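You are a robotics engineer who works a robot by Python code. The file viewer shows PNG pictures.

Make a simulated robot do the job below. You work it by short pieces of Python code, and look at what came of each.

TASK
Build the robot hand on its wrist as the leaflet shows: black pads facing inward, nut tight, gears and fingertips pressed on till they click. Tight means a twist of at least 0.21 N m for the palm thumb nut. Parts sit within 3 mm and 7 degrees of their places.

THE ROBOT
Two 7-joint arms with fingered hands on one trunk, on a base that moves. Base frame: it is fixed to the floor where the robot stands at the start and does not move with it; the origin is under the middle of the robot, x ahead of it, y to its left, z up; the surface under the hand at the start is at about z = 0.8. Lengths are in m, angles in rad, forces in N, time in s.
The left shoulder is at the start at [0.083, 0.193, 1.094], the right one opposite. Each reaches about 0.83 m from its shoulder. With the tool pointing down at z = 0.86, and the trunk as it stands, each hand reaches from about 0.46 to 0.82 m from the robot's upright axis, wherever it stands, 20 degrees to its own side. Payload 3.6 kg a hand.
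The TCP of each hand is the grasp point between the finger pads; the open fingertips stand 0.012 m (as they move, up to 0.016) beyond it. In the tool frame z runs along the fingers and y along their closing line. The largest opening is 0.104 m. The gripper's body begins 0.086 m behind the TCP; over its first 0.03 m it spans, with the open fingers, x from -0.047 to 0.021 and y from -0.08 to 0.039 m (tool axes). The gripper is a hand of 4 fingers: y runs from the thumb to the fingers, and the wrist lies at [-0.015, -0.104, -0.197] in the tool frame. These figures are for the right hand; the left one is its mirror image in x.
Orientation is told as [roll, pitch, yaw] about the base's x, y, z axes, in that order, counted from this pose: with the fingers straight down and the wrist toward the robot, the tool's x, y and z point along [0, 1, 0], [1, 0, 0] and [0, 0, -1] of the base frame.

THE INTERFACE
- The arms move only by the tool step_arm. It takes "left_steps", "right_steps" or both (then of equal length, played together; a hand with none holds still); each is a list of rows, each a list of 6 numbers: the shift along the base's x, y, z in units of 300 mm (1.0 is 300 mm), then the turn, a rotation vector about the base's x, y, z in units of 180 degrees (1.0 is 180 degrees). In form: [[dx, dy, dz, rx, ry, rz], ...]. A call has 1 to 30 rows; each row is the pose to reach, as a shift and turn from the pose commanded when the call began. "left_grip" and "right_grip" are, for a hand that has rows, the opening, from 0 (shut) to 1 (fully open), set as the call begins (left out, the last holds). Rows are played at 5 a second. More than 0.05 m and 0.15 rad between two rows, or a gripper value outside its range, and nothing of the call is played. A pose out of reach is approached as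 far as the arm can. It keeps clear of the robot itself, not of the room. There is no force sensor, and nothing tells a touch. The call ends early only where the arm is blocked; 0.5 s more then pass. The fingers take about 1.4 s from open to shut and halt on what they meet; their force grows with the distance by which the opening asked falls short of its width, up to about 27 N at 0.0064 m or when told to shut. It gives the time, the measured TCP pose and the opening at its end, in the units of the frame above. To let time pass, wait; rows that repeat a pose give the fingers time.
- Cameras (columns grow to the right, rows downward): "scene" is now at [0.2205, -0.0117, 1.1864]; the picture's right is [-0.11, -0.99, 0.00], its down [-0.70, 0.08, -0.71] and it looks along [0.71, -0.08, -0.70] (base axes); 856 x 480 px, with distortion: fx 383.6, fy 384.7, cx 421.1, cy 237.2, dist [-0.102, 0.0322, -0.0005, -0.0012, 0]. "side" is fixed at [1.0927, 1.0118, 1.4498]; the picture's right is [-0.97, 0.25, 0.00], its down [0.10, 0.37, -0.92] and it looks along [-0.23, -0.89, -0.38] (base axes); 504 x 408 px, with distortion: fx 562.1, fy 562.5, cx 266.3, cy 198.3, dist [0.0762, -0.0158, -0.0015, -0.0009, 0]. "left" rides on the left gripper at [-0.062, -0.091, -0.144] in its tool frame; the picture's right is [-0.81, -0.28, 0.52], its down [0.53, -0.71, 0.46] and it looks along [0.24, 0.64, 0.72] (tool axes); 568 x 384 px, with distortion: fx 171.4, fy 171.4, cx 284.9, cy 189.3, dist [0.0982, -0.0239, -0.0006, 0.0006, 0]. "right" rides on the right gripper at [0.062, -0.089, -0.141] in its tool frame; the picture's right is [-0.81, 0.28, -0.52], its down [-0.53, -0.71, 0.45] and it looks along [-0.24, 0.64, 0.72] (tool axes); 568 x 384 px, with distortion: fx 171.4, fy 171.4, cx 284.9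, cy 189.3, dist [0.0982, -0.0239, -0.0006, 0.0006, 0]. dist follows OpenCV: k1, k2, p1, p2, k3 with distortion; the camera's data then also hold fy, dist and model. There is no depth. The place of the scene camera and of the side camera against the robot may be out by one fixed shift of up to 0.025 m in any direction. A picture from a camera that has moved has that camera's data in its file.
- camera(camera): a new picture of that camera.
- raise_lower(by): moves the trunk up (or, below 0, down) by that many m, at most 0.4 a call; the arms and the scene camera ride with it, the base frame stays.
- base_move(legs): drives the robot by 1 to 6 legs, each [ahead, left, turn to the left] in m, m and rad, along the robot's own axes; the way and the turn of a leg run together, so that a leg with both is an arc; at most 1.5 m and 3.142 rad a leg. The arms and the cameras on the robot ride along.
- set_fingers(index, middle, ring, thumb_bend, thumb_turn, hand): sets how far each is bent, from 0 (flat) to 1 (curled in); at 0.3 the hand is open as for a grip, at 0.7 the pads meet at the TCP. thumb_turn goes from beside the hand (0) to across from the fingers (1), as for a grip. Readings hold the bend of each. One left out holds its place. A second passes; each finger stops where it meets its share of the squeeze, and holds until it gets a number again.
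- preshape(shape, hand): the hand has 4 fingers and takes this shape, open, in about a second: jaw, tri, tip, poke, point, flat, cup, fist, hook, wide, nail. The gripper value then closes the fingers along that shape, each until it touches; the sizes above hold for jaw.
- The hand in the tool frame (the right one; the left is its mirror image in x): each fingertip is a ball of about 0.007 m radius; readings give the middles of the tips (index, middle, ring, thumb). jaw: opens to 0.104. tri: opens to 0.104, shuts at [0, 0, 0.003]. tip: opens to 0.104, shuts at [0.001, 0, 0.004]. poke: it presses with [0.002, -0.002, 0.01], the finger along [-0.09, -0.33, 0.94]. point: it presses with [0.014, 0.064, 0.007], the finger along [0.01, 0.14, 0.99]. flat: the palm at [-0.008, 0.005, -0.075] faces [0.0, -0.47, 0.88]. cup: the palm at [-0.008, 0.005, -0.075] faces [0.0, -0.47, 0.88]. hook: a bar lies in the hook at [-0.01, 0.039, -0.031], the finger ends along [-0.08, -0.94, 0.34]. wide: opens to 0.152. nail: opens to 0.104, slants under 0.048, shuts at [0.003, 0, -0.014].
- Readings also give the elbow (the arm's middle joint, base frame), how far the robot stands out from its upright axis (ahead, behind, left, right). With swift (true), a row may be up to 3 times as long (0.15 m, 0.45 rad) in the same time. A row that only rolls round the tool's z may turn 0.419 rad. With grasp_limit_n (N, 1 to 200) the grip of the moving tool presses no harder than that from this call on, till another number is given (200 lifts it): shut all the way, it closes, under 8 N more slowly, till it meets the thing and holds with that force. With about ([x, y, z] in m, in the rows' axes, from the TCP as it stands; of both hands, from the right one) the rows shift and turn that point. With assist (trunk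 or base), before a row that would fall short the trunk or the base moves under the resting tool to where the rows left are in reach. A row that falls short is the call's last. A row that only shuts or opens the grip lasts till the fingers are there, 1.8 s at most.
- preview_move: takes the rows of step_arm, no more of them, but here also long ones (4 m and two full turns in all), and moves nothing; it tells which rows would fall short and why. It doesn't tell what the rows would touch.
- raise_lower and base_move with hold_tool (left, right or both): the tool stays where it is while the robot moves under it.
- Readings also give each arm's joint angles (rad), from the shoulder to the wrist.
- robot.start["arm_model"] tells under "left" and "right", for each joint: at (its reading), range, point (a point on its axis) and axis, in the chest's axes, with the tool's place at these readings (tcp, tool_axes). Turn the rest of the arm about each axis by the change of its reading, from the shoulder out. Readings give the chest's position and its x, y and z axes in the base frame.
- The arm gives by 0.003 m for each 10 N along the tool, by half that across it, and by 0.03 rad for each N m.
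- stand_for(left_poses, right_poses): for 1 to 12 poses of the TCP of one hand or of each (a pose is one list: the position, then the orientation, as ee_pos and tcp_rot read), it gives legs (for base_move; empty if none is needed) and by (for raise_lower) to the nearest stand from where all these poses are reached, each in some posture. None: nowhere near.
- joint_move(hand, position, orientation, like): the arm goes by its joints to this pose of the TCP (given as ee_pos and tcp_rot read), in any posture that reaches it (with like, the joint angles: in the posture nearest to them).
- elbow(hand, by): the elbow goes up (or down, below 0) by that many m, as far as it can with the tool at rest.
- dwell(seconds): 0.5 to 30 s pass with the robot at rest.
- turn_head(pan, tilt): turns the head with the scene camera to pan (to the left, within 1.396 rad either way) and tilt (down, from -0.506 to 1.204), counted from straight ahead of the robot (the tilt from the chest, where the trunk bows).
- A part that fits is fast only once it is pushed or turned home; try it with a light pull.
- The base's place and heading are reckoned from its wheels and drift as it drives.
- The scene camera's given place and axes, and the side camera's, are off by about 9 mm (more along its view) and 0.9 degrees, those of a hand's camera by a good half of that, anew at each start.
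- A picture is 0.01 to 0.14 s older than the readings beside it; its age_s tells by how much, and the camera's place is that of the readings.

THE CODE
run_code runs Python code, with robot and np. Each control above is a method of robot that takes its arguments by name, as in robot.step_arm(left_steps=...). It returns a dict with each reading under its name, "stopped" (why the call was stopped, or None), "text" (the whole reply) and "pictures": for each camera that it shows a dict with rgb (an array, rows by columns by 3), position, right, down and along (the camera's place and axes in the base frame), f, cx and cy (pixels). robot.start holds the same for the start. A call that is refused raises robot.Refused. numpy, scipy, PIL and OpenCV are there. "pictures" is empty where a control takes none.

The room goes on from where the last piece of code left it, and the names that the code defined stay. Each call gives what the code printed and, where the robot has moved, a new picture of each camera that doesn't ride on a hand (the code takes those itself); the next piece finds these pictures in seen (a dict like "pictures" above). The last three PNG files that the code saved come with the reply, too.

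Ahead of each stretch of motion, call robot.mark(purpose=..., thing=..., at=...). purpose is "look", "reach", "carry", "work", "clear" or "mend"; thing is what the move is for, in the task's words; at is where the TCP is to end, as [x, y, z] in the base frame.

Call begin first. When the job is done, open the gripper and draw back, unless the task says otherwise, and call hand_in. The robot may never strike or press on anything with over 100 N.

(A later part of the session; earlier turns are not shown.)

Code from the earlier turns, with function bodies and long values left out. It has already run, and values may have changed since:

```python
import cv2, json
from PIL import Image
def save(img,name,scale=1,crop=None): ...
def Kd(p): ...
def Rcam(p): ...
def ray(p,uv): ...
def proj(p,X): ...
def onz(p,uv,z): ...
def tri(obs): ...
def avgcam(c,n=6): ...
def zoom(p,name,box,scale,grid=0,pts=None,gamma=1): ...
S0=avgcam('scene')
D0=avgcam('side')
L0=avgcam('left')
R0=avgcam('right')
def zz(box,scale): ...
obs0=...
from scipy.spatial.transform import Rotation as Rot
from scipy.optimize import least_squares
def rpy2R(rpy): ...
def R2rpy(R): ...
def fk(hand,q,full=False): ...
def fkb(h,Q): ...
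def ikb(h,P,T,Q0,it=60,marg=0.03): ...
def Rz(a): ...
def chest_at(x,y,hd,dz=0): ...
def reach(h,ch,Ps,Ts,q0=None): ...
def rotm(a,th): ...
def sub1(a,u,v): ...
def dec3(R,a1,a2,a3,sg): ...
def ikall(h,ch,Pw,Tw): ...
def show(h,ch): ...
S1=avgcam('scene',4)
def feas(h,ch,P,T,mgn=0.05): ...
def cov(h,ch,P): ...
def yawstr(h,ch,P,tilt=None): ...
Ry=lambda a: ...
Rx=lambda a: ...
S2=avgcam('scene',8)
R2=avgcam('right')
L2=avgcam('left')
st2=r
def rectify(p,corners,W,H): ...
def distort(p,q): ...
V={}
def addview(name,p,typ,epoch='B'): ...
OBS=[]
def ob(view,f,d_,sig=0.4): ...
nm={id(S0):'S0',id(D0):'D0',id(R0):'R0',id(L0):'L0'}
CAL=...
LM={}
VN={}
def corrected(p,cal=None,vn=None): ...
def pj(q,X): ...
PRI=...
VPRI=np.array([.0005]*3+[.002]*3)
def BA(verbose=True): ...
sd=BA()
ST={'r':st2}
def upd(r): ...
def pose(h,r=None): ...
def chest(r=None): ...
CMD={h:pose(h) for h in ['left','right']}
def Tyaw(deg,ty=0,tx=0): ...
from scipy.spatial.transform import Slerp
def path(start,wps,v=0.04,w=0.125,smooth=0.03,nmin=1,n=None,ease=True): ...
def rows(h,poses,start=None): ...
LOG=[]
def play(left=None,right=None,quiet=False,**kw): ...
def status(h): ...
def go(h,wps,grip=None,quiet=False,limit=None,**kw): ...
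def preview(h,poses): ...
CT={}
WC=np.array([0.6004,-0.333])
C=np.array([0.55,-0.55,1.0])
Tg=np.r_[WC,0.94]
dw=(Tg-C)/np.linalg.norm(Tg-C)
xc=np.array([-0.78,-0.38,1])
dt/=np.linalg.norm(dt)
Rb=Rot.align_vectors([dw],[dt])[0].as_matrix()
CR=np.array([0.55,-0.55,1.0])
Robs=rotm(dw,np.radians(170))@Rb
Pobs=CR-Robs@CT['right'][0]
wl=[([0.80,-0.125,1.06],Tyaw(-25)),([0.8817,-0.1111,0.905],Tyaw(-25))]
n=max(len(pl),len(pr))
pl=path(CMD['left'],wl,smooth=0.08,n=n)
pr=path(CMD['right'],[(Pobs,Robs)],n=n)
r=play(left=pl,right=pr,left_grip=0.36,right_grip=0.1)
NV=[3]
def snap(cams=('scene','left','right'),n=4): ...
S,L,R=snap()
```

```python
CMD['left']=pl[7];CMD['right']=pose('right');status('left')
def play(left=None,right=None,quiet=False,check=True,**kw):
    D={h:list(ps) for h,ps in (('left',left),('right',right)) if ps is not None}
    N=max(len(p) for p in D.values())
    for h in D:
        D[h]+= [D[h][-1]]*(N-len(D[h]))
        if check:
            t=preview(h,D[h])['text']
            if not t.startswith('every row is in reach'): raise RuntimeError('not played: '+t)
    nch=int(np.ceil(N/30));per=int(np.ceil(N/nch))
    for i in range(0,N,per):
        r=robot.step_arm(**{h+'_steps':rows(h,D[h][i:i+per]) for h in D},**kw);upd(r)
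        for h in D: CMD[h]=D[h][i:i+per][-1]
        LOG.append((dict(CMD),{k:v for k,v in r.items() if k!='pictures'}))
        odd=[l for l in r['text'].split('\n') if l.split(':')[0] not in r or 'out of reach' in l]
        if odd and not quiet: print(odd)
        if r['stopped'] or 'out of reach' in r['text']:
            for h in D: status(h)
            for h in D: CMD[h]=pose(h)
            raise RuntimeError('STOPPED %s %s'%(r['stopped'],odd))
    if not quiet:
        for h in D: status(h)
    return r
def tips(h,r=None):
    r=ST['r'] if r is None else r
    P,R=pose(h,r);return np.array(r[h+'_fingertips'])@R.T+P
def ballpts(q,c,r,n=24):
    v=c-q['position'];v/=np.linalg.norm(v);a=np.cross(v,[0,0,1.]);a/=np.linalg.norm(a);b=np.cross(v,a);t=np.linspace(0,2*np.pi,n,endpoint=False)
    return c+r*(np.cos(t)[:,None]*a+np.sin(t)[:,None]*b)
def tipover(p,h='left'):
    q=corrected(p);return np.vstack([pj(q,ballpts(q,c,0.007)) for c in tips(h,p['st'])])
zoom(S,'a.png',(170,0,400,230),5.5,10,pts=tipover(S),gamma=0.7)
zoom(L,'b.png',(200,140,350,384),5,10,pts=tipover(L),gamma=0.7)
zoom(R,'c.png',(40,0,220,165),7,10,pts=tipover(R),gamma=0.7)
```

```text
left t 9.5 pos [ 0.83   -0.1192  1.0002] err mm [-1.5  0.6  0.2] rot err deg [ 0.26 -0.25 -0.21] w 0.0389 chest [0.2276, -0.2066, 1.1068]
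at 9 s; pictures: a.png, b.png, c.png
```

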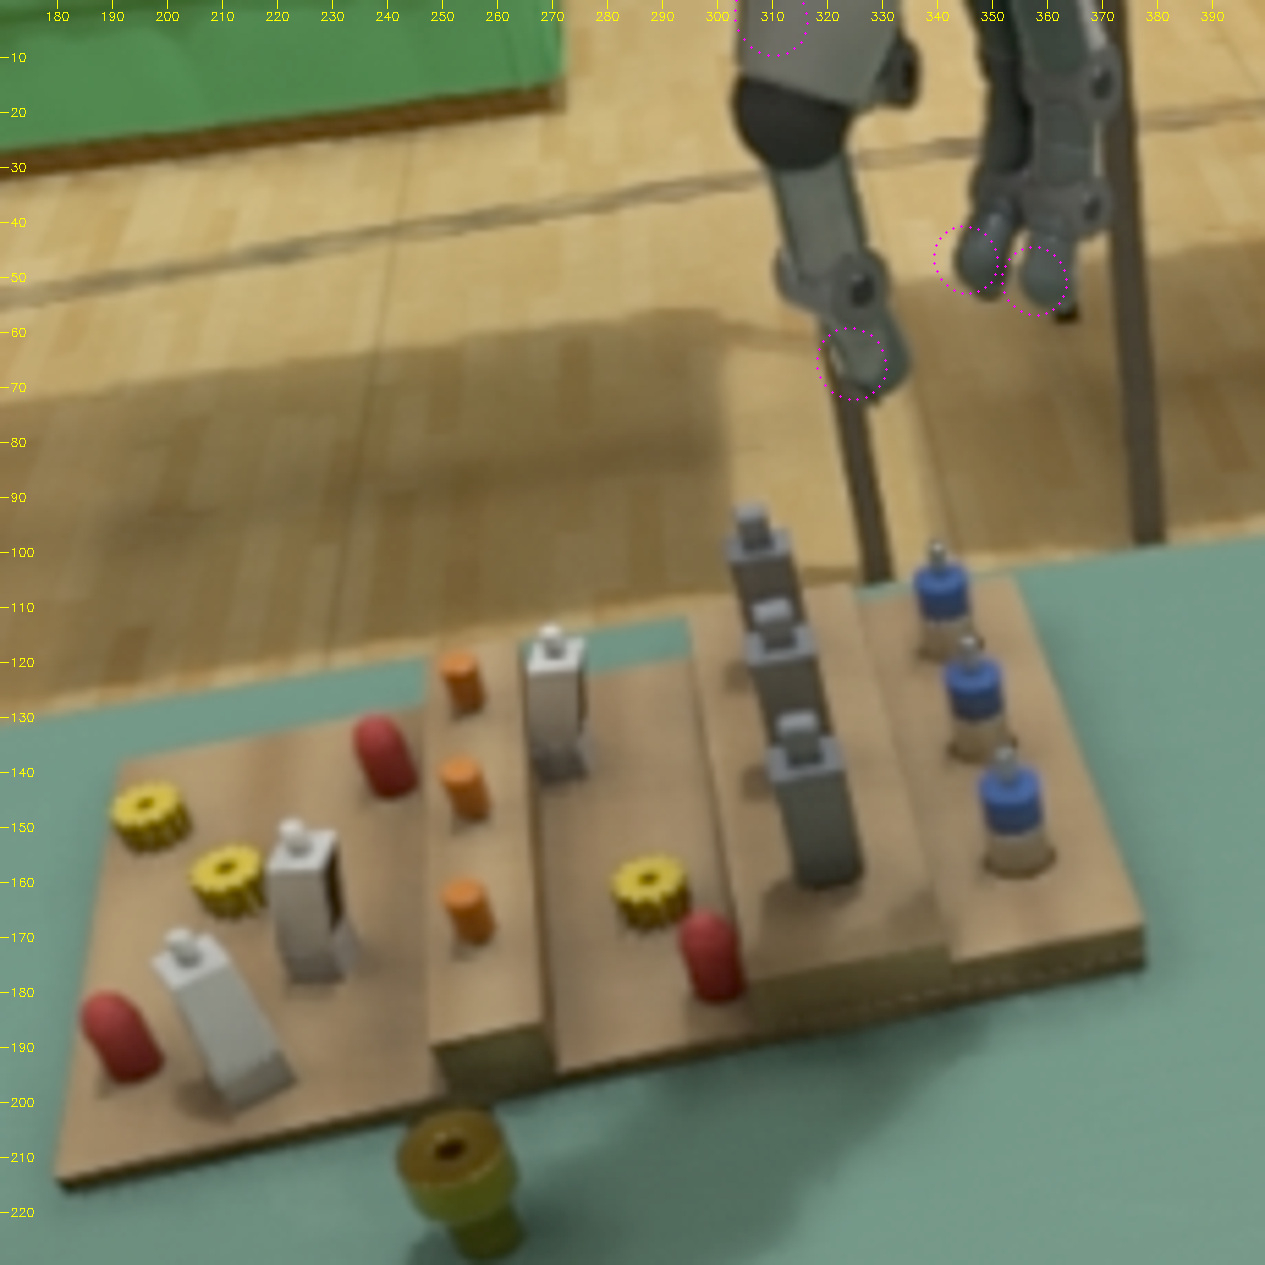

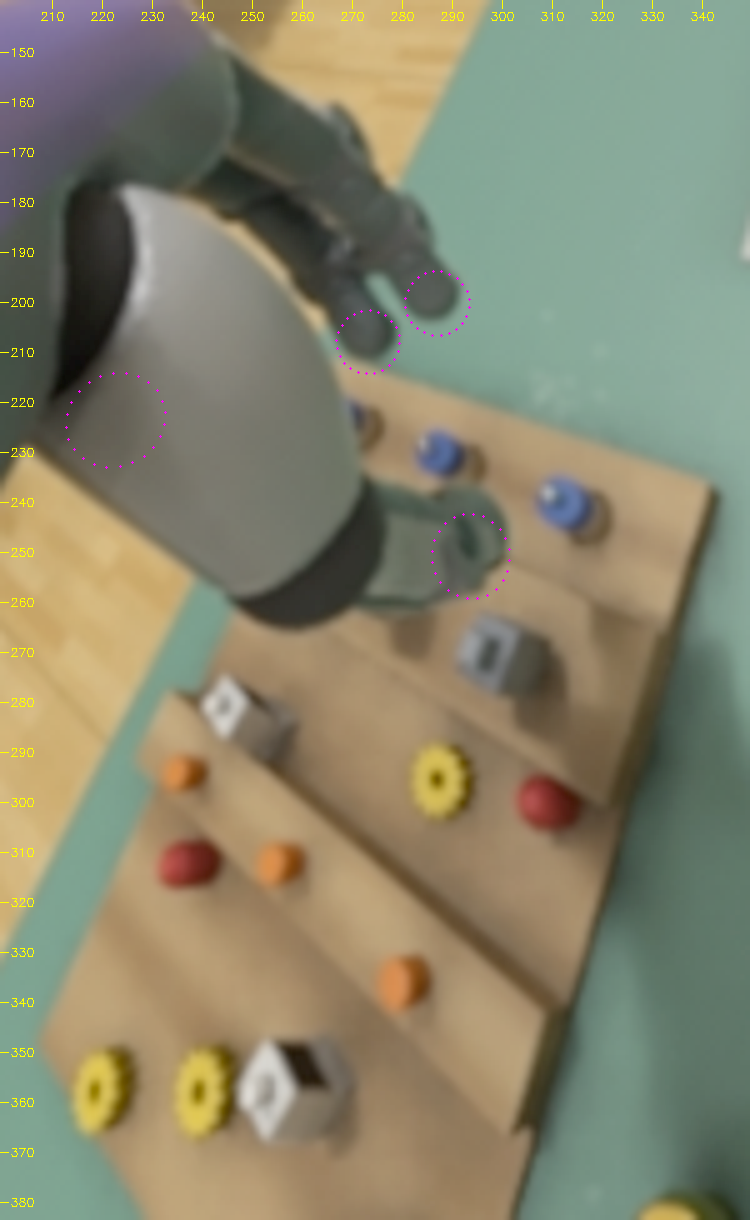

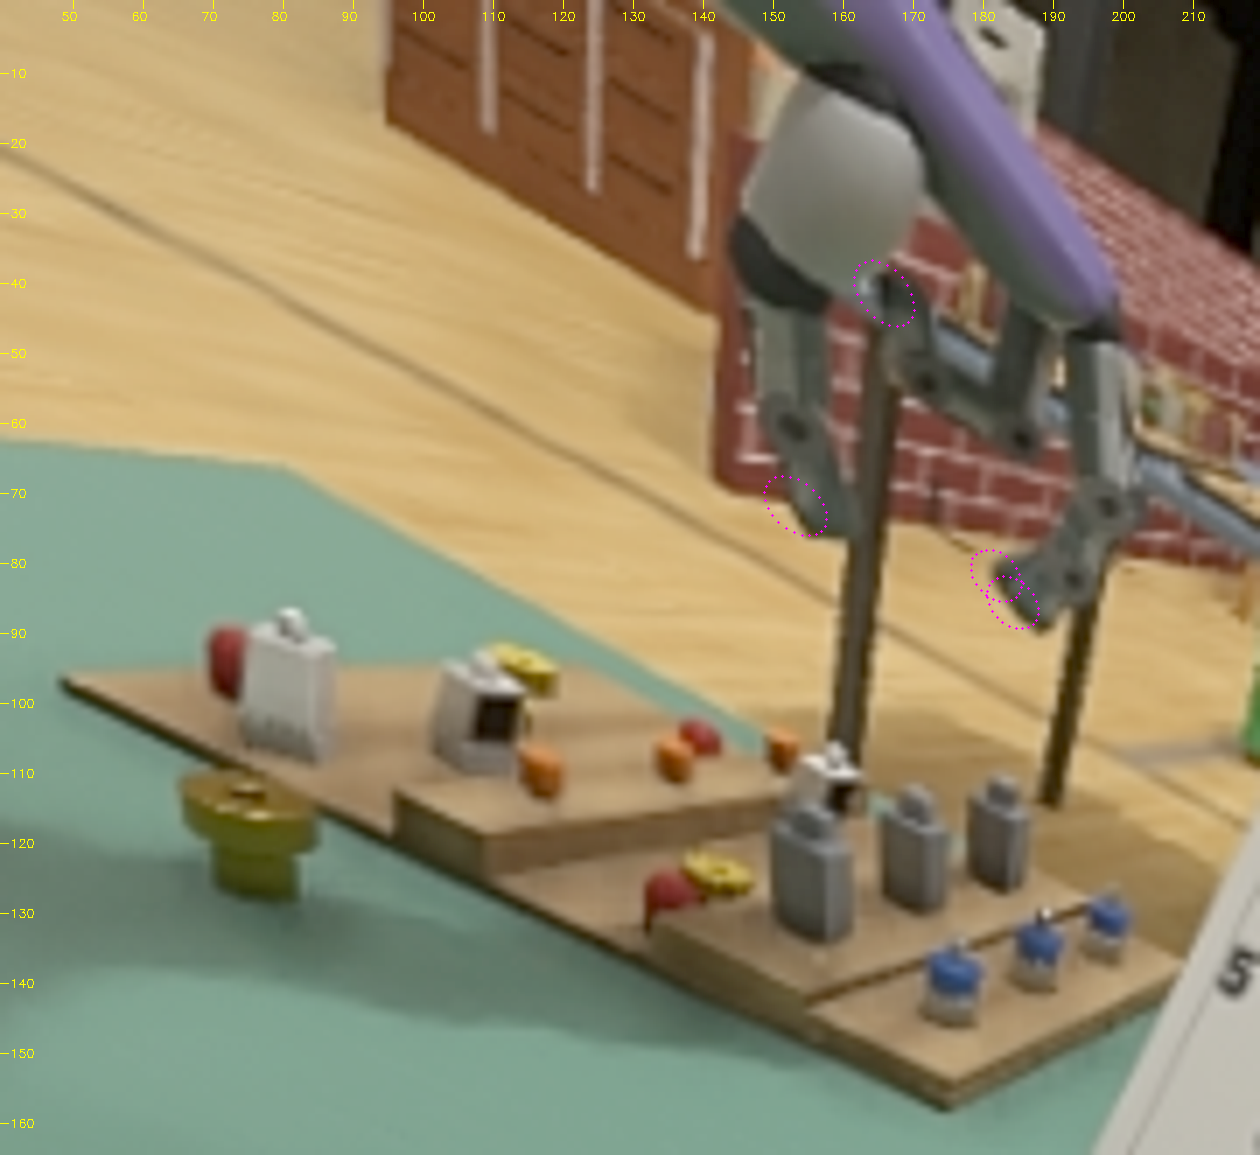

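```python
from scipy.ndimage import map_coordinates,gaussian_filter1d
ZU=np.array([0,0,1.])
def basis(a):
    e=np.cross([0,1.,0],a) if abs(a[1])<0.9 else np.cross([1.,0,0],a)
    e/=np.linalg.norm(e);return e,np.cross(a,e)
def Cyl(p,a,r,h,ri=0,edges='tbs',solid=True,tag=''): return dict(k='cyl',p=np.asarray(p,float),a=np.asarray(a,float),r=r,h=h,ri=ri,e=edges,solid=solid,tag=tag)
def Box(c,R,hs,edges='all',solid=True,tag=''): return dict(k='box',c=np.asarray(c,float),R=R,hs=np.asarray(hs,float),e=edges,solid=solid,tag=tag)
def Ball(c,r,edges='s',solid=True,tag=''): return dict(k='ball',c=np.asarray(c,float),r=r,e=edges,solid=solid,tag=tag)
def Seg(p,q,n=12,tag=''): return dict(k='seg',p=np.asarray(p,float),q=np.asarray(q,float),n=n,solid=False,e='x',tag=tag)
_t=np.linspace(0,2*np.pi,36,endpoint=False);_u=np.linspace(0.12,0.88,12);_ub=np.linspace(0.18,0.82,8)
def samples(prims,cam):
    X=[];T=[];I=[]
    for i,m in enumerate(prims):
        if not m['e']: continue
        n0=sum(map(len,X))
        if m['k']=='cyl':
            a=m['a'];e1,e2=basis(a);c=np.cos(_t)[:,None]*e1+np.sin(_t)[:,None]*e2;tg=np.cross(a,c)
            if 't' in m['e']: X.append(m['p']+a*m['h']+m['r']*c);T.append(tg)
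            if 'b' in m['e']: X.append(m['p']+m['r']*c);T.append(tg)
            if 'i' in m['e']: X.append(m['p']+a*m['h']+m['ri']*c);T.append(tg)
            if 's' in m['e']:
                v=cam-m['p'];v=v-a*(v@a);dd=np.linalg.norm(v);v/=dd;w=np.cross(a,v);cs=min(m['r']/dd,0.99);sn=np.sqrt(1-cs*cs)
                for sg in (1,-1): X.append(m['p']+m['r']*(cs*v+sg*sn*w)+_u[:,None]*a*m['h']);T.append(np.tile(a*sg,(len(_u),1)))
        elif m['k']=='box':
            for ax in range(3):
                b,c=(ax+1)%3,(ax+2)%3
                for sb_ in (1,-1):
                    for sc in (1,-1):
                        L_=np.zeros((len(_ub),3));L_[:,ax]=2*_ub-1;L_[:,b]=sb_;L_[:,c]=sc
                        if m['e']=='top' and not (L_[:,2]==1).all(): continue
                        if m['e']=='nob' and (L_[:,2]==-1).all(): continue
                        if m['e']=='vert' and ax!=2: continue
                        X.append(m['c']+(L_*m['hs'])@m['R'].T);T.append(np.tile(m['R'][:,ax],(len(_ub),1)))
        elif m['k']=='ball':
            v=m['c']-cam;v/=np.linalg.norm(v);e1=np.cross(v,ZU);e1/=np.linalg.norm(e1);e2=np.cross(v,e1);c=np.cos(_t)[:,None]*e1+np.sin(_t)[:,None]*e2
            X.append(m['c']+m['r']*c);T.append(np.cross(v,c))
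        else:
            u=np.linspace(0.08,0.92,m['n'])[:,None];X.append(m['p']+u*(m['q']-m['p']));T.append(np.tile((m['q']-m['p'])/np.linalg.norm(m['q']-m['p']),(m['n'],1)))
        I+= [i]*(sum(map(len,X))-n0)
    return np.vstack(X),np.vstack(T),np.array(I)
def visible(prims,cam,X,eps=0.00012):
    D=cam-X;Ln=np.linalg.norm(D,axis=1);D=D/Ln[:,None];vis=np.ones(len(X),bool)
    for m in prims:
        if not m['solid']: continue
        with np.errstate(all='ignore'):
            if m['k']=='box':
                o=(X-m['c'])@m['R'];d_=D@m['R'];t1=(m['hs']-eps-o)/d_;t2=(-m['hs']+eps-o)/d_
                lo=np.minimum(t1,t2).max(1);hi=np.maximum(t1,t2).min(1)
            else:
                if m['k']=='cyl':
                    o=X-m['p'];oz=o@m['a'];dz=D@m['a'];o=o-oz[:,None]*m['a'];d_=D-dz[:,None]*m['a']
                else: o=X-m['c'];d_=D
                A=(d_*d_).sum(1);B=(o*d_).sum(1);disc=B*B-A*((o*o).sum(1)-(m['r']-eps)**2);sq=np.sqrt(np.maximum(disc,0))
                lo=(-B-sq)/A;hi=np.where(disc>0,(-B+sq)/A,-1)
                if m['k']=='cyl':
                    t1=(eps-oz)/dz;t2=(m['h']-eps-oz)/dz;lo=np.maximum(lo,np.minimum(t1,t2));hi=np.minimum(hi,np.maximum(t1,t2))
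                    if m['ri']>0:
                        lo=np.maximum(lo,0);ins=(np.linalg.norm(o+lo[:,None]*d_,axis=1)<m['ri']+eps)&(np.linalg.norm(o+hi[:,None]*d_,axis=1)<m['ri']+eps);hi=np.where(ins,-1,hi)
        vis&=~((hi>np.maximum(lo,0))&(lo<Ln))
    return vis
def findedges(q,uv,nr,w,thr=5):
    if 'f32' not in q: q['f32']=q['rgb'].astype(np.float32)
    s=np.arange(-w-1.5,w+1.51,0.25);tg=np.c_[-nr[:,1],nr[:,0]]
    prof=0
    for o in (-0.7,0,0.7):
        P=(uv[:,None]+s[None,:,None]*nr[:,None]+o*tg[:,None]).astype(np.float32)
        prof=prof+cv2.remap(q['f32'],P[...,0],P[...,1],cv2.INTER_CUBIC,borderMode=cv2.BORDER_REPLICATE)/3
    g=np.linalg.norm(gaussian_filter1d(prof,2,axis=1,order=1,mode='nearest'),axis=2)*4
    pk=np.zeros_like(g,bool);pk[:,1:-1]=(g[:,1:-1]>g[:,:-2])&(g[:,1:-1]>=g[:,2:]);pk&=np.abs(s)<=w
    sc=np.where(pk,g*np.exp(-0.5*(s/(0.7*w))**2),0);j=np.clip(sc.argmax(1),1,len(s)-2);i=np.arange(len(uv))
    a,b,c=g[i,j-1],g[i,j],g[i,j+1];off=s[j]+0.25*0.5*(a-c)/np.where(np.abs(a-2*b+c)>1e-9,a-2*b+c,1)
    ok=(sc.max(1)>0)&(b>thr)
    return uv+off[:,None]*nr,ok,b
def measure(q,prims,w,occ=(),thr=5,mask=None):
    X,T,I=samples(prims,q['position']);vis=visible(list(prims)+list(occ),q['position'],X)
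    uv=pj(q,X);t=pj(q,X+1e-4*T)-uv;t/=np.linalg.norm(t,axis=1)[:,None]+1e-12;nr=np.c_[t[:,1],-t[:,0]]
    H,W=q['rgb'].shape[:2];Xc=(X-q['position'])@q['R'].T
    vis&=(uv[:,0]>3)&(uv[:,0]<W-4)&(uv[:,1]>3)&(uv[:,1]<H-4)&(Xc[:,2]>0.02)&(np.linalg.norm(Xc[:,:2],axis=1)<1.9*Xc[:,2])
    if mask is not None: vis&=mask(q,uv,X,I)
    idx=np.where(vis)[0]
    if not len(idx): return idx,np.zeros((0,2)),np.zeros((0,2)),np.zeros(0),uv[vis]
    f,ok,g=findedges(q,uv[idx],nr[idx],w,thr)
    return idx[ok],f[ok],nr[idx][ok],np.minimum(1,g[ok]/15)**0.5,uv[vis]
def fit(model,x0,sig,views,ws=(3,2,1.3,1.3),occ=(),thr=5,mask=None,camfn=None,esig=0.5,verbose=True):
    """model(x)->prims; views: corrected pictures; camfn(x,j,q)->q"""
    x0=np.array(x0,float);sig=np.array(sig,float);x=x0.copy();cf=camfn or (lambda x,j,q:q)
    for w in ws:
        M=[measure(cf(x,j,q),model(x),w*(1.3 if q['typ']=='left' else 1),occ,thr,mask) for j,q in enumerate(views)]
        def res(x):
            pr=model(x);out=[]
            for j,(q,m) in enumerate(zip(views,M)):
                q=cf(x,j,q);out.append(((pj(q,samples(pr,q['position'])[0][m[0]])-m[1])*m[2]).sum(1))
            return out
        wt0=np.concatenate([m[3]/(esig*(1.5 if q['typ']=='left' else 1)) for q,m in zip(views,M)])
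        for it in range(2):
            e=np.concatenate(res(x));J=np.zeros((len(e),len(x)))
            for k in range(len(x)):
                y=x.copy();hh=min(1e-5,sig[k]*1e-2);y[k]+=hh;J[:,k]=(np.concatenate(res(y))-e)/hh
            dx=np.zeros(len(x))
            for k in range(6):
                wt=wt0/np.sqrt(1+((e+J@dx)/(0.3*w))**2)
                A=np.vstack([J*wt[:,None],np.diag(1/sig)]);dx=np.linalg.lstsq(A*sig,-np.r_[e*wt,(x-x0)/sig],rcond=None)[0]*sig
            x=x+dx
    sd=np.sqrt(np.diag(np.linalg.inv((A*sig).T@(A*sig))))*sig
    if verbose: print('fit:',[(q.get('name'),len(e),round(float(np.median(np.abs(e))),2) if len(e) else None) for q,e in zip(views,res(x))])
    return x,sd
def overlay(q,prims,center,half,size=420,occ=(),gamma=0.75,extra=None,upright=False):
    """crop around a 3D point, half-size in m, with the model's edges"""
    c=pj(q,np.asarray(center));e=ballpts(q,np.asarray(center),half);hw=max(6,int(np.abs(pj(q,e)-c).max()*0.9))
    box=(int(c[0])-hw,int(c[1])-hw,int(c[0])+hw,int(c[1])+hw);pts=None
    if prims:
        X,T,I=samples(prims,q['position']);pts=pj(q,X[visible(list(prims)+list(occ),q['position'],X)])
    if extra is not None: pts=pj(q,extra) if pts is None else np.vstack([pts,pj(q,extra)])
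    sc=size/(2*hw)+1e-9
    a=zoom(q,None,box,sc,10 if hw>15 else 5,pts,gamma)[:size,:size];cv2.putText(a,q.get('name',''),(size-50,size-8),0,0.5,(255,255,255),1)
    LASTBOX[q.get('name')]=(box,sc)
    return a
LASTBOX={}
def sheet(name,ims,cols=3):
    while len(ims)%cols: ims=ims+[np.zeros_like(ims[0])]
    Image.fromarray(np.vstack([np.hstack(ims[i:i+cols]) for i in range(0,len(ims),cols)])).save(name)
def pol(r,a): return np.array([r*np.cos(a),r*np.sin(a),0])
WD=dict(plate=0.059,zpl=0.8025,rrod=0.034,zrod=0.915,rsock=0.0243,zsock=0.863,zstud=0.929,rhub=0.0385,zhub=0.851,rfl=0.045,zfl=0.836,so=0.0115,si=0.0088,rr=0.0035,rs=0.004)
def wristprims(c,az,d=None,dz=0):
    d=d or WD;o=np.r_[c,dz];pr=[Box(o+[0,0,d['zpl']-0.003],Rz(az),[d['plate'],d['plate'],0.003],'top',tag='plate')]
    pr.append(Cyl(o+[0,0,d['zfl']-0.005],ZU,d['rfl'],0.005,edges='t',tag='flange'));pr.append(Cyl(o+[0,0,d['zpl']],ZU,0.033,d['zfl']-d['zpl'],edges=''))
    pr.append(Cyl(o+[0,0,d['zfl']],ZU,d['rhub'],d['zhub']-d['zfl'],edges='tb',tag='hub'))
    for k in range(3):
        a=az+k*2*np.pi/3
        pr.append(Cyl(o+pol(d['rsock'],a)+[0,0,d['zhub']],ZU,d['so'],d['zsock']-d['zhub'],ri=d['si'],edges='tis',tag='sock%d'%k))
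        pr.append(Cyl(o+pol(d['rrod'],a+np.pi/3)+[0,0,d['zhub']],ZU,d['rr'],d['zrod']-d['zhub']-0.001,edges='s',tag='rod%d'%k))
    pr.append(Cyl(o+[0,0,d['zhub']],ZU,d['rs'],d['zstud']-d['zhub']-0.001,edges='s',tag='stud'))
    return pr
W0=wristprims(WC,np.radians(16.5))
sheet('a.png',[overlay(corrected(V[n]),W0,np.r_[WC,0.86],0.085,size=620) for n in ['S3','R3']],2)
zoom(V['S3'],'b.png',(440,215,680,390),5,10)
zoom(V['R3'],'c.png',(0,165,250,335),5,10)
```

```text
at 9 s; pictures: a.png, b.png, c.png
```

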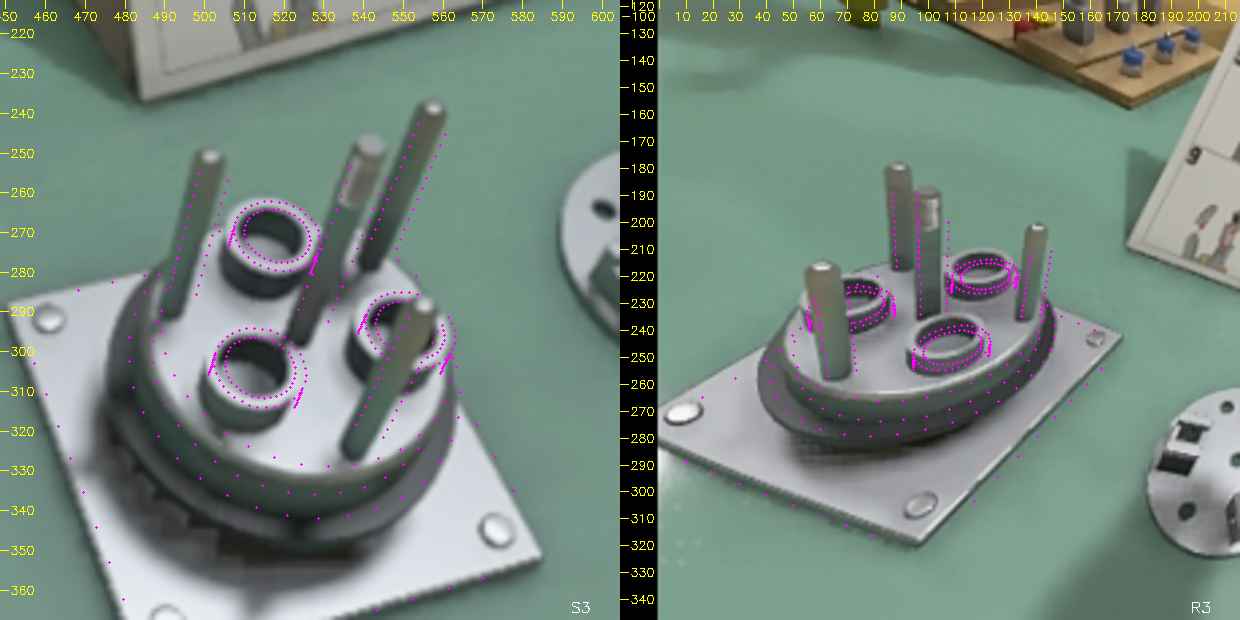

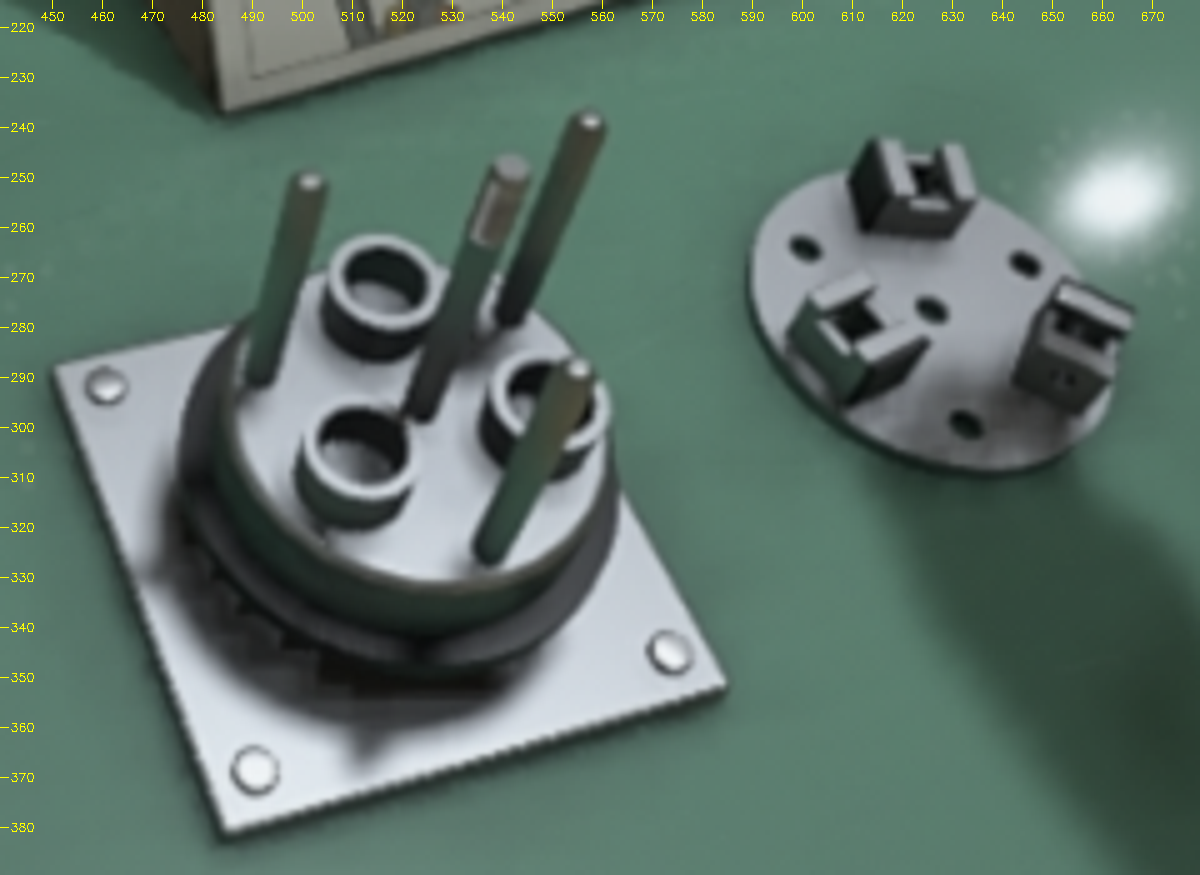

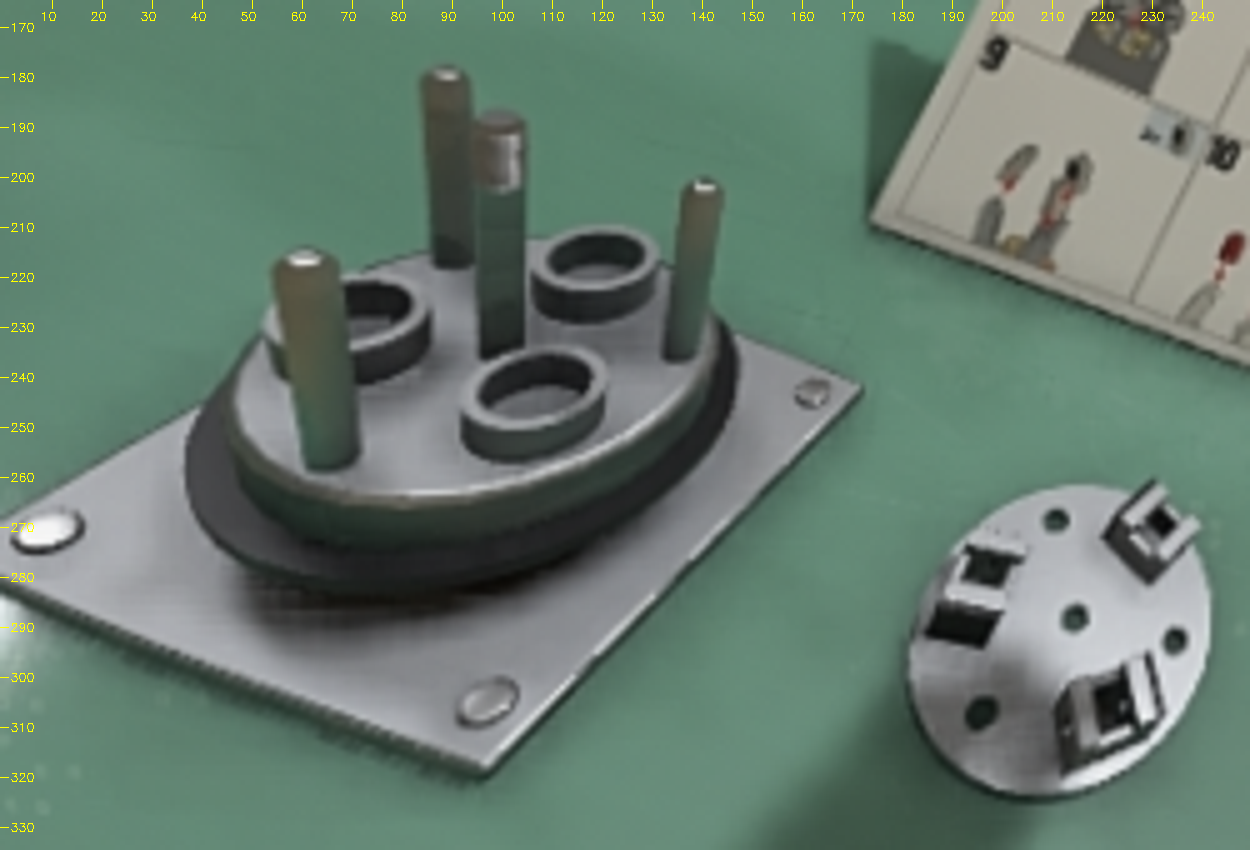

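```python
ob('S3',zz((440,215),5),dict(ph0=(932,310),phA=(805,248),phB=(1025,264),phC=(966,424),plateL=(54,369),plateN=(226,831),plateR=(727,684),scL=(106,385),scN=(255,770),scR=(670,652),rodL=(311,181),rodF=(590,120),rodN=(578,368),stud=(511,168),sA=(360,449),sB=(384,277),leafNL=(224,113)))
ob('R3',zz((0,165),5),dict(ph0=(1074,617),phA=(1056,520),phB=(1175,639),phC=(982,712),plateF=(862,387),plateR=(487,768),scN=(47,530),scR=(489,701),scF=(812,393),rodL=(447,73),rodF=(705,186),rodN=(304,258),stud=(499,120),sB=(597,254),sC=(537,381),leafNL=(871,219)))
ob('S3',zz((170,0),5.5),dict(nut=(450,1149),gearA=(146,804),gearB=(226,867),gearC=(648,879),m1=(1006,753),m2=(968,644),m3=(938,549),pin1=(467,911),pin2=(465,789),pin3=(462,682),trayNL=(57,1180),trayFL=(120,762),trayNR=(1143,924)))
ob('L3',zz((200,140),5),dict(gearA=(95,1092),gearB=(198,1092),gearC=(437,780),pin1=(403,983),pin2=(280,863),pin3=(184,773),trayFL=(38,1042),trayNR=(713,483),m1=(548,492),m2=(425,442)))
ob('L3',zz((0,0),2),dict(leafTL=(641,122),leafNL=(998,413)),0.8)
ob('S3',zz((0,0),1),dict(leafBR=(705,173)),1.0)
ob('R3',zz((0,0),2),dict(leafTL=(470,166),leafBR=(676,546)),0.8)
ob('R3',zz((40,0),7),dict(nut=(246,792),gearC=(717,868),pin1=(541,772),pin2=(675,759),pin3=(783,750),trayNL=(62,680),trayNR=(950,1082),m1=(957,944),m2=(1044,914)))
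ABS=[]
tp=tips('left',V['S3']['st'])
for v,f_,d_ in [('S3',zz((170,0),5.5),{3:(868,365),1:(981,262),0:(1043,278)}),('L3',zz((200,140),5),{0:(432,292),1:(367,334)}),('R3',zz((40,0),7),{3:(828,505),0:(1038,598),1:(1020,578)})]:
    for i,xy in d_.items(): ABS.append((v,tp[i],f_(*xy),1.0))
def BA(verbose=True):
    cnt={}
    for v,k,uv,sg in OBS: cnt.setdefault(k,[]).append((corrected(V[v]),uv))
    keys=[k for k in cnt if len(cnt[k])>1]
    for k in keys:
        if k not in LM: LM[k]=tri(cnt[k])[0]
    views=sorted({o[0] for o in OBS}|{o[0] for o in ABS});ck=list(CAL)
    x0=np.concatenate([CAL[k] for k in ck]+[VN.get(v,np.zeros(6)) for v in views]+[LM[k] for k in keys])
    nc=sum(len(CAL[k]) for k in ck);nv=6*len(views)
    pri=np.concatenate([PRI[k] for k in ck]+[VPRI]*len(views))
    G={v:[o for o in OBS if o[0]==v and o[1] in keys] for v in views}
    G={v:(np.array([keys.index(o[1]) for o in g],int),np.array([o[2] for o in g]).reshape(-1,2),np.array([o[3] for o in g])) for v,g in G.items()}
    GA={v:[o for o in ABS if o[0]==v] for v in views}
    def unpack(x):
        cal={};i=0
        for k in ck: cal[k]=x[i:i+len(CAL[k])];i+=len(CAL[k])
        return cal,x[nc:nc+nv].reshape(-1,6),x[nc+nv:].reshape(-1,3)
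    def f(x):
        cal,vn,X=unpack(x);out=[]
        for j,v in enumerate(views):
            q=corrected(V[v],cal,vn[j]);ii,uv,sg=G[v];e=(pj(q,X[ii])-uv)/sg[:,None]
            n=np.linalg.norm(e,axis=1,keepdims=True);out.append((e/(1+(n/2.5)**2)**0.25).ravel())
            if GA[v]:
                if q['typ']=='left': q=corrected(V[v],cal,np.zeros(6))
                out+=[(pj(q,o[1])-o[2])/o[3] for o in GA[v]]
        return np.concatenate(out+[x[:nc+nv]/pri])
    sol=least_squares(f,x0,x_scale=1e-3,method='lm',xtol=1e-6,ftol=1e-6)
    cal,vn,X=unpack(sol.x);CAL.update(cal)
    for j,v in enumerate(views): VN[v]=vn[j]
    for j,k in enumerate(keys): LM[k]=X[j]
    sd=np.sqrt(np.diag(np.linalg.inv(sol.jac.T@sol.jac)));csd,_,Xsd=unpack(sd)
    if verbose:
        for k in ck: print(k,CAL[k],'+-',csd[k])
        for v in views:
            ii,uv,sg=G[v];e=np.linalg.norm(pj(corrected(V[v]),X[ii])-uv,axis=1)
            print(v,'rms %.2f'%np.sqrt((e**2).mean()),VN[v],[(keys[i],round(a,1)) for i,a in zip(ii,e) if a>1.0],[(pj(corrected(V[v]),o[1])-o[2]).round(1) for o in GA[v]])
    return dict(zip(keys,Xsd))
sd=BA()
for k in ['m1','m2','m3','stud','plateL','plateR','sA','sB','sC','rodL','rodN','rodF','trayNL','leafNL','ph0']: print(k,LM[k],(sd[k]*1000).round(1))
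keys=list(WD);c0=(LM['rodL']+LM['rodN']+LM['rodF'])/3
vs=[corrected(V[n]) for n in ['S0','S1','S2','S3','R2','R3','L2']]
dzz=LM['stud'][2]-0.9291
x0=np.r_[c0[:2],np.radians(16.5),[WD[k]+(dzz if k[0]=='z' else 0) for k in keys]]
x,s_=fit(lambda x:wristprims(x[:2],x[2],dict(zip(keys,x[3:]))),x0,[.002,.002,.03]+[.002]*len(keys),vs,ws=(2.5,2,1.3,1.0))
print(x[:2],np.degrees(x[2]),{k:round(a,4) for k,a in zip(keys,x[3:])})
WC=x[:2];WAZ=x[2];WD=dict(zip(keys,x[3:]));W0=wristprims(WC,WAZ)
sheet('a.png',[overlay(corrected(V[n]),W0,np.r_[WC,0.87],0.065,size=620) for n in ['S3','R3']],2)
```

```text
scene [ 0.0009 -0.0006 -0.0033  0.0043 -0.0082 -0.0025] +- [0.002  0.0024 0.0023 0.0024 0.0022 0.0023]
left [ 0.002  -0.0005  0.0047  0.0125  0.0089  0.0076] +- [0.0009 0.0008 0.0011 0.0024 0.0027 0.0024]
right [-0.0021  0.0036 -0.0135  0.0047  0.0036 -0.0025] +- [0.0013 0.0012 0.0013 0.0027 0.0023 0.0022]
side [ 0.0038 -0.0066 -0.0103 -0.0037  0.0132 -0.0008] +- [0.0047 0.0055 0.0057 0.0043 0.0038 0.0046]
shift [ 0.0079 -0.0022  0.0096] +- [0.0021 0.0022 0.0033]
epochA [-0.0035 -0.0068  0.0092] +- [0.0013 0.0019 0.0018]
D0 rms 0.40 [-0.      0.      0.     -0.0001  0.0004 -0.    ] [] []
L0 rms 0.26 [-0.      0.0002 -0.0001  0.0012  0.0013 -0.0008] [] []
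L2 rms 0.46 [-0.0004  0.0001  0.      0.0014 -0.0008 -0.0002] [('leafNL', 1.7)] []
L3 rms 0.33 [ 0.0002 -0.0001 -0.0001 -0.0003  0.0006  0.0019] [] [array([ 0.4, -0.1]), array([-0.2, -1. ])]
R0 rms 0.30 [ 0.0001  0.0001  0.     -0.0013  0.0003 -0.0011] [] []
R2 rms 0.54 [-0.0002  0.0002 -0.0001  0.0021  0.0008  0.0007] [('sB', 1.8)] []
R3 rms 0.37 [-0.0001 -0.0002  0.0001 -0.0004 -0.0007  0.0002] [] [array([-1.2,  0.7]), array([-1.,  1.]), array([-0.7,  0.1])]
S0 rms 0.34 [-0.0002 -0.0001 -0.      0.0001 -0.0004 -0.001 ] [] []
S1 rms 0.25 [ 0.0001 -0.0002  0.0001 -0.0007 -0.0005 -0.0006] [] []
S2 rms 0.32 [0.0003 0.0003 0.     0.0009 0.0008 0.0005] [] []
S3 rms 0.40 [-0.     -0.     -0.     -0.0001 -0.0002  0.001 ] [('leafBR', 1.6)] [array([-0.5, -0.4]), array([-0.5, -0.5]), array([0.5, 0.5])]
m1 [ 0.8726 -0.1086  0.8542] [1.3 0.8 1.1]
m2 [ 0.9282 -0.0886  0.8544] [1.5 0.9 1.1]
m3 [ 0.9854 -0.0689  0.8541] [1.8 1.  1.2]
stud [ 0.5948 -0.3299  0.933 ] [0.9 0.8 1.1]
plateL [ 0.6337 -0.257   0.8068] [1.1 0.9 1.3]
plateR [ 0.5557 -0.4031  0.8077] [1.1 1.  1.5]
sA [ 0.5765 -0.313   0.8683] [1.1 0.9 1.3]
sB [ 0.6177 -0.3229  0.868 ] [1.  0.9 1.2]
sC [ 0.5894 -0.3527  0.8674] [1.  0.9 1.3]
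rodL [ 0.6026 -0.2972  0.9188] [0.9 0.8 1.1]
rodN [ 0.5624 -0.3397  0.9189] [1.  0.9 1.2]
rodF [ 0.6195 -0.3533  0.9189] [1.  0.8 1.1]
trayNL [0.7449 0.1328 0.8067] [1.4 1.4 1.3]
leafNL [ 0.7192 -0.3046  0.805 ] [1.1 0.8 1.3]
ph0 [ 0.6573 -0.4807  0.8072] [1.2 1.1 1.6]
fit: [('S0', 357, 0.3), ('S1', 241, 0.3), ('S2', 401, 0.18), ('S3', 421, 0.14), ('R2', 402, 0.2), ('R3', 413, 0.19), ('L2', 415, 0.28)]
[ 0.5947 -0.3299] 16.79352382587847 {'plate': 0.0585, 'zpl': 0.8074, 'rrod': 0.0339, 'zrod': 0.9189, 'rsock': 0.024, 'zsock': 0.8681, 'zstud': 0.9329, 'rhub': 0.039, 'zhub': 0.853, 'rfl': 0.0465, 'zfl': 0.8392, 'so': 0.0119, 'si': 0.009, 'rr': 0.0038, 'rs': 0.0038}
at 9 s; pictures: a.png
```

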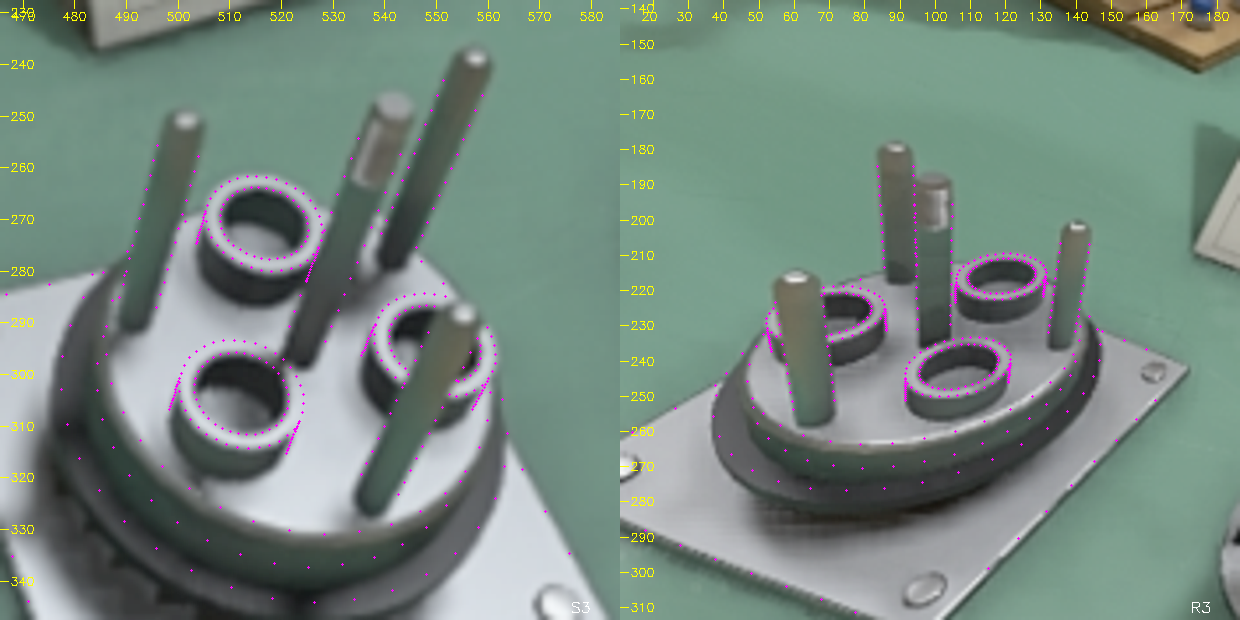

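```python
def motorprims(top,a=ZU,r=0.0083,hc=0.011,hs=0.008,rs=0.0025,L=0.036,tag=''):
    # top = centre of the blue cap's top face
    return [Cyl(top-a*hc,a,r,hc,edges='tbs',tag='cap'),Cyl(top-a*L,a,r,L-hc,edges='s',tag='body'),Cyl(top,a,rs,hs,edges='ts',tag='shaft')]
vs=[corrected(V[n]) for n in ['S0','S2','S3','L3','R3','D0']]
def mm(x):
    pr=[]
    for k in range(3): pr+=motorprims(np.r_[x[2*k:2*k+2],x[6]],ZU,x[7],x[8],x[9],x[10],L=0.027)
    return pr
x0=np.r_[LM['m1'][:2],LM['m2'][:2],LM['m3'][:2],0.846,0.0083,0.011,0.008,0.0025]
x,s_=fit(mm,x0,[.002]*7+[.001,.002,.002,.001],vs,ws=(2,1.5,1.2));print(x,s_)
MOT=[np.r_[x[2*k:2*k+2],x[6]] for k in range(3)]
sheet('a.png',[overlay(q,mm(x),MOT[0]*0.6+MOT[1]*0.4-[0,0,.01],0.04) for q in vs])
Q,mg,E,dist=ikall('right',chest(),Pobs,Robs)
k=Q[:,5]<0;E0=np.array(ST['r']['right_elbow'])
for q_,m_,e_ in zip(Q[k],mg[k],E[k]): print(q_.round(2),round(m_,2),e_.round(2))
```

```text
fit: [('S0', 473, 0.16), ('S2', 460, 0.16), ('S3', 456, 0.14), ('L3', 366, 0.24), ('R3', 453, 0.26), ('D0', 478, 0.23)]
[ 0.8723 -0.1083  0.9286 -0.0883  0.985  -0.0684  0.8441  0.0086  0.0106  0.0109  0.0026] [0.0001 0.0001 0.0001 0.0001 0.0001 0.0001 0.0001 0.     0.0001 0.0001 0.    ]
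[-0.56  2.55  0.59  1.47 -2.38 -0.73 -2.08] 0.01 [ 0.34 -0.64  1.19]
[-0.63  2.48  0.73  1.47 -2.57 -0.67 -1.96] 0.08 [ 0.32 -0.65  1.17]
[-0.71  2.42  0.9   1.47 -2.79 -0.62 -1.82] 0.08 [ 0.32 -0.66  1.15]
[-1.06  2.32  1.46  1.47  2.79 -0.63 -1.32] 0.08 [ 0.3  -0.67  1.08]
[ 1.51  0.66 -0.74  1.47  1.93 -0.97 -0.84] 0.93 [ 0.3  -0.64  0.96]
[ 1.44  0.59 -0.6   1.47  1.81 -1.06 -0.81] 0.94 [ 0.3  -0.62  0.94]
[ 1.39  0.51 -0.46  1.47  1.71 -1.16 -0.79] 0.85 [ 0.31 -0.61  0.92]
[ 1.35  0.43 -0.34  1.47  1.6  -1.26 -0.78] 0.75 [ 0.32 -0.59  0.91]
[ 1.32  0.34 -0.22  1.47  1.5  -1.35 -0.78] 0.65 [ 0.33 -0.57  0.9 ]
[ 1.31  0.26 -0.11  1.47  1.4  -1.45 -0.79] 0.56 [ 0.34 -0.55  0.89]
[ 1.3   0.17 -0.    1.47  1.3  -1.54 -0.81] 0.46 [ 0.35 -0.53  0.89]
[ 1.31  0.08  0.1   1.47  1.2  -1.64 -0.84] 0.37 [ 0.37 -0.51  0.88]
[ 1.32 -0.01  0.21  1.47  1.1  -1.72 -0.88] 0.28 [ 0.38 -0.48  0.89]
[ 1.34 -0.1   0.32  1.47  0.99 -1.81 -0.93] 0.2 [ 0.39 -0.46  0.89]
[ 1.38 -0.18  0.43  1.47  0.87 -1.89 -0.99] 0.12 [ 0.41 -0.44  0.9 ]
[ 1.42 -0.26  0.55  1.47  0.75 -1.96 -1.06] 0.05 [ 0.42 -0.43  0.91]
[ 2.54 -0.34  2.46  1.47 -1.1  -1.72 -2.25] 0.06 [ 0.46 -0.42  1.19]
[ 2.58  0.59 -2.55  1.47 -2.38 -0.73 -2.08] 0.01 [ 0.34 -0.64  1.19]
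[ 2.51  0.66 -2.41  1.47 -2.57 -0.67 -1.96] 0.16 [ 0.32 -0.65  1.17]
[ 2.43  0.72 -2.25  1.47 -2.79 -0.62 -1.82] 0.08 [ 0.32 -0.66  1.15]
[ 2.08  0.82 -1.68  1.47  2.79 -0.63 -1.32] 0.08 [ 0.3  -0.67  1.08]
[ 1.95  0.83 -1.48  1.47  2.57 -0.67 -1.17] 0.29 [ 0.29 -0.67  1.05]
[ 1.82  0.81 -1.27  1.47  2.38 -0.73 -1.05] 0.48 [ 0.29 -0.67  1.03]
[ 1.7   0.77 -1.08  1.47  2.21 -0.8  -0.96] 0.65 [ 0.29 -0.66  1.  ]
[ 1.6   0.72 -0.91  1.47  2.06 -0.88 -0.89] 0.8 [ 0.29 -0.65  0.98]
at 9 s; pictures: a.png
```

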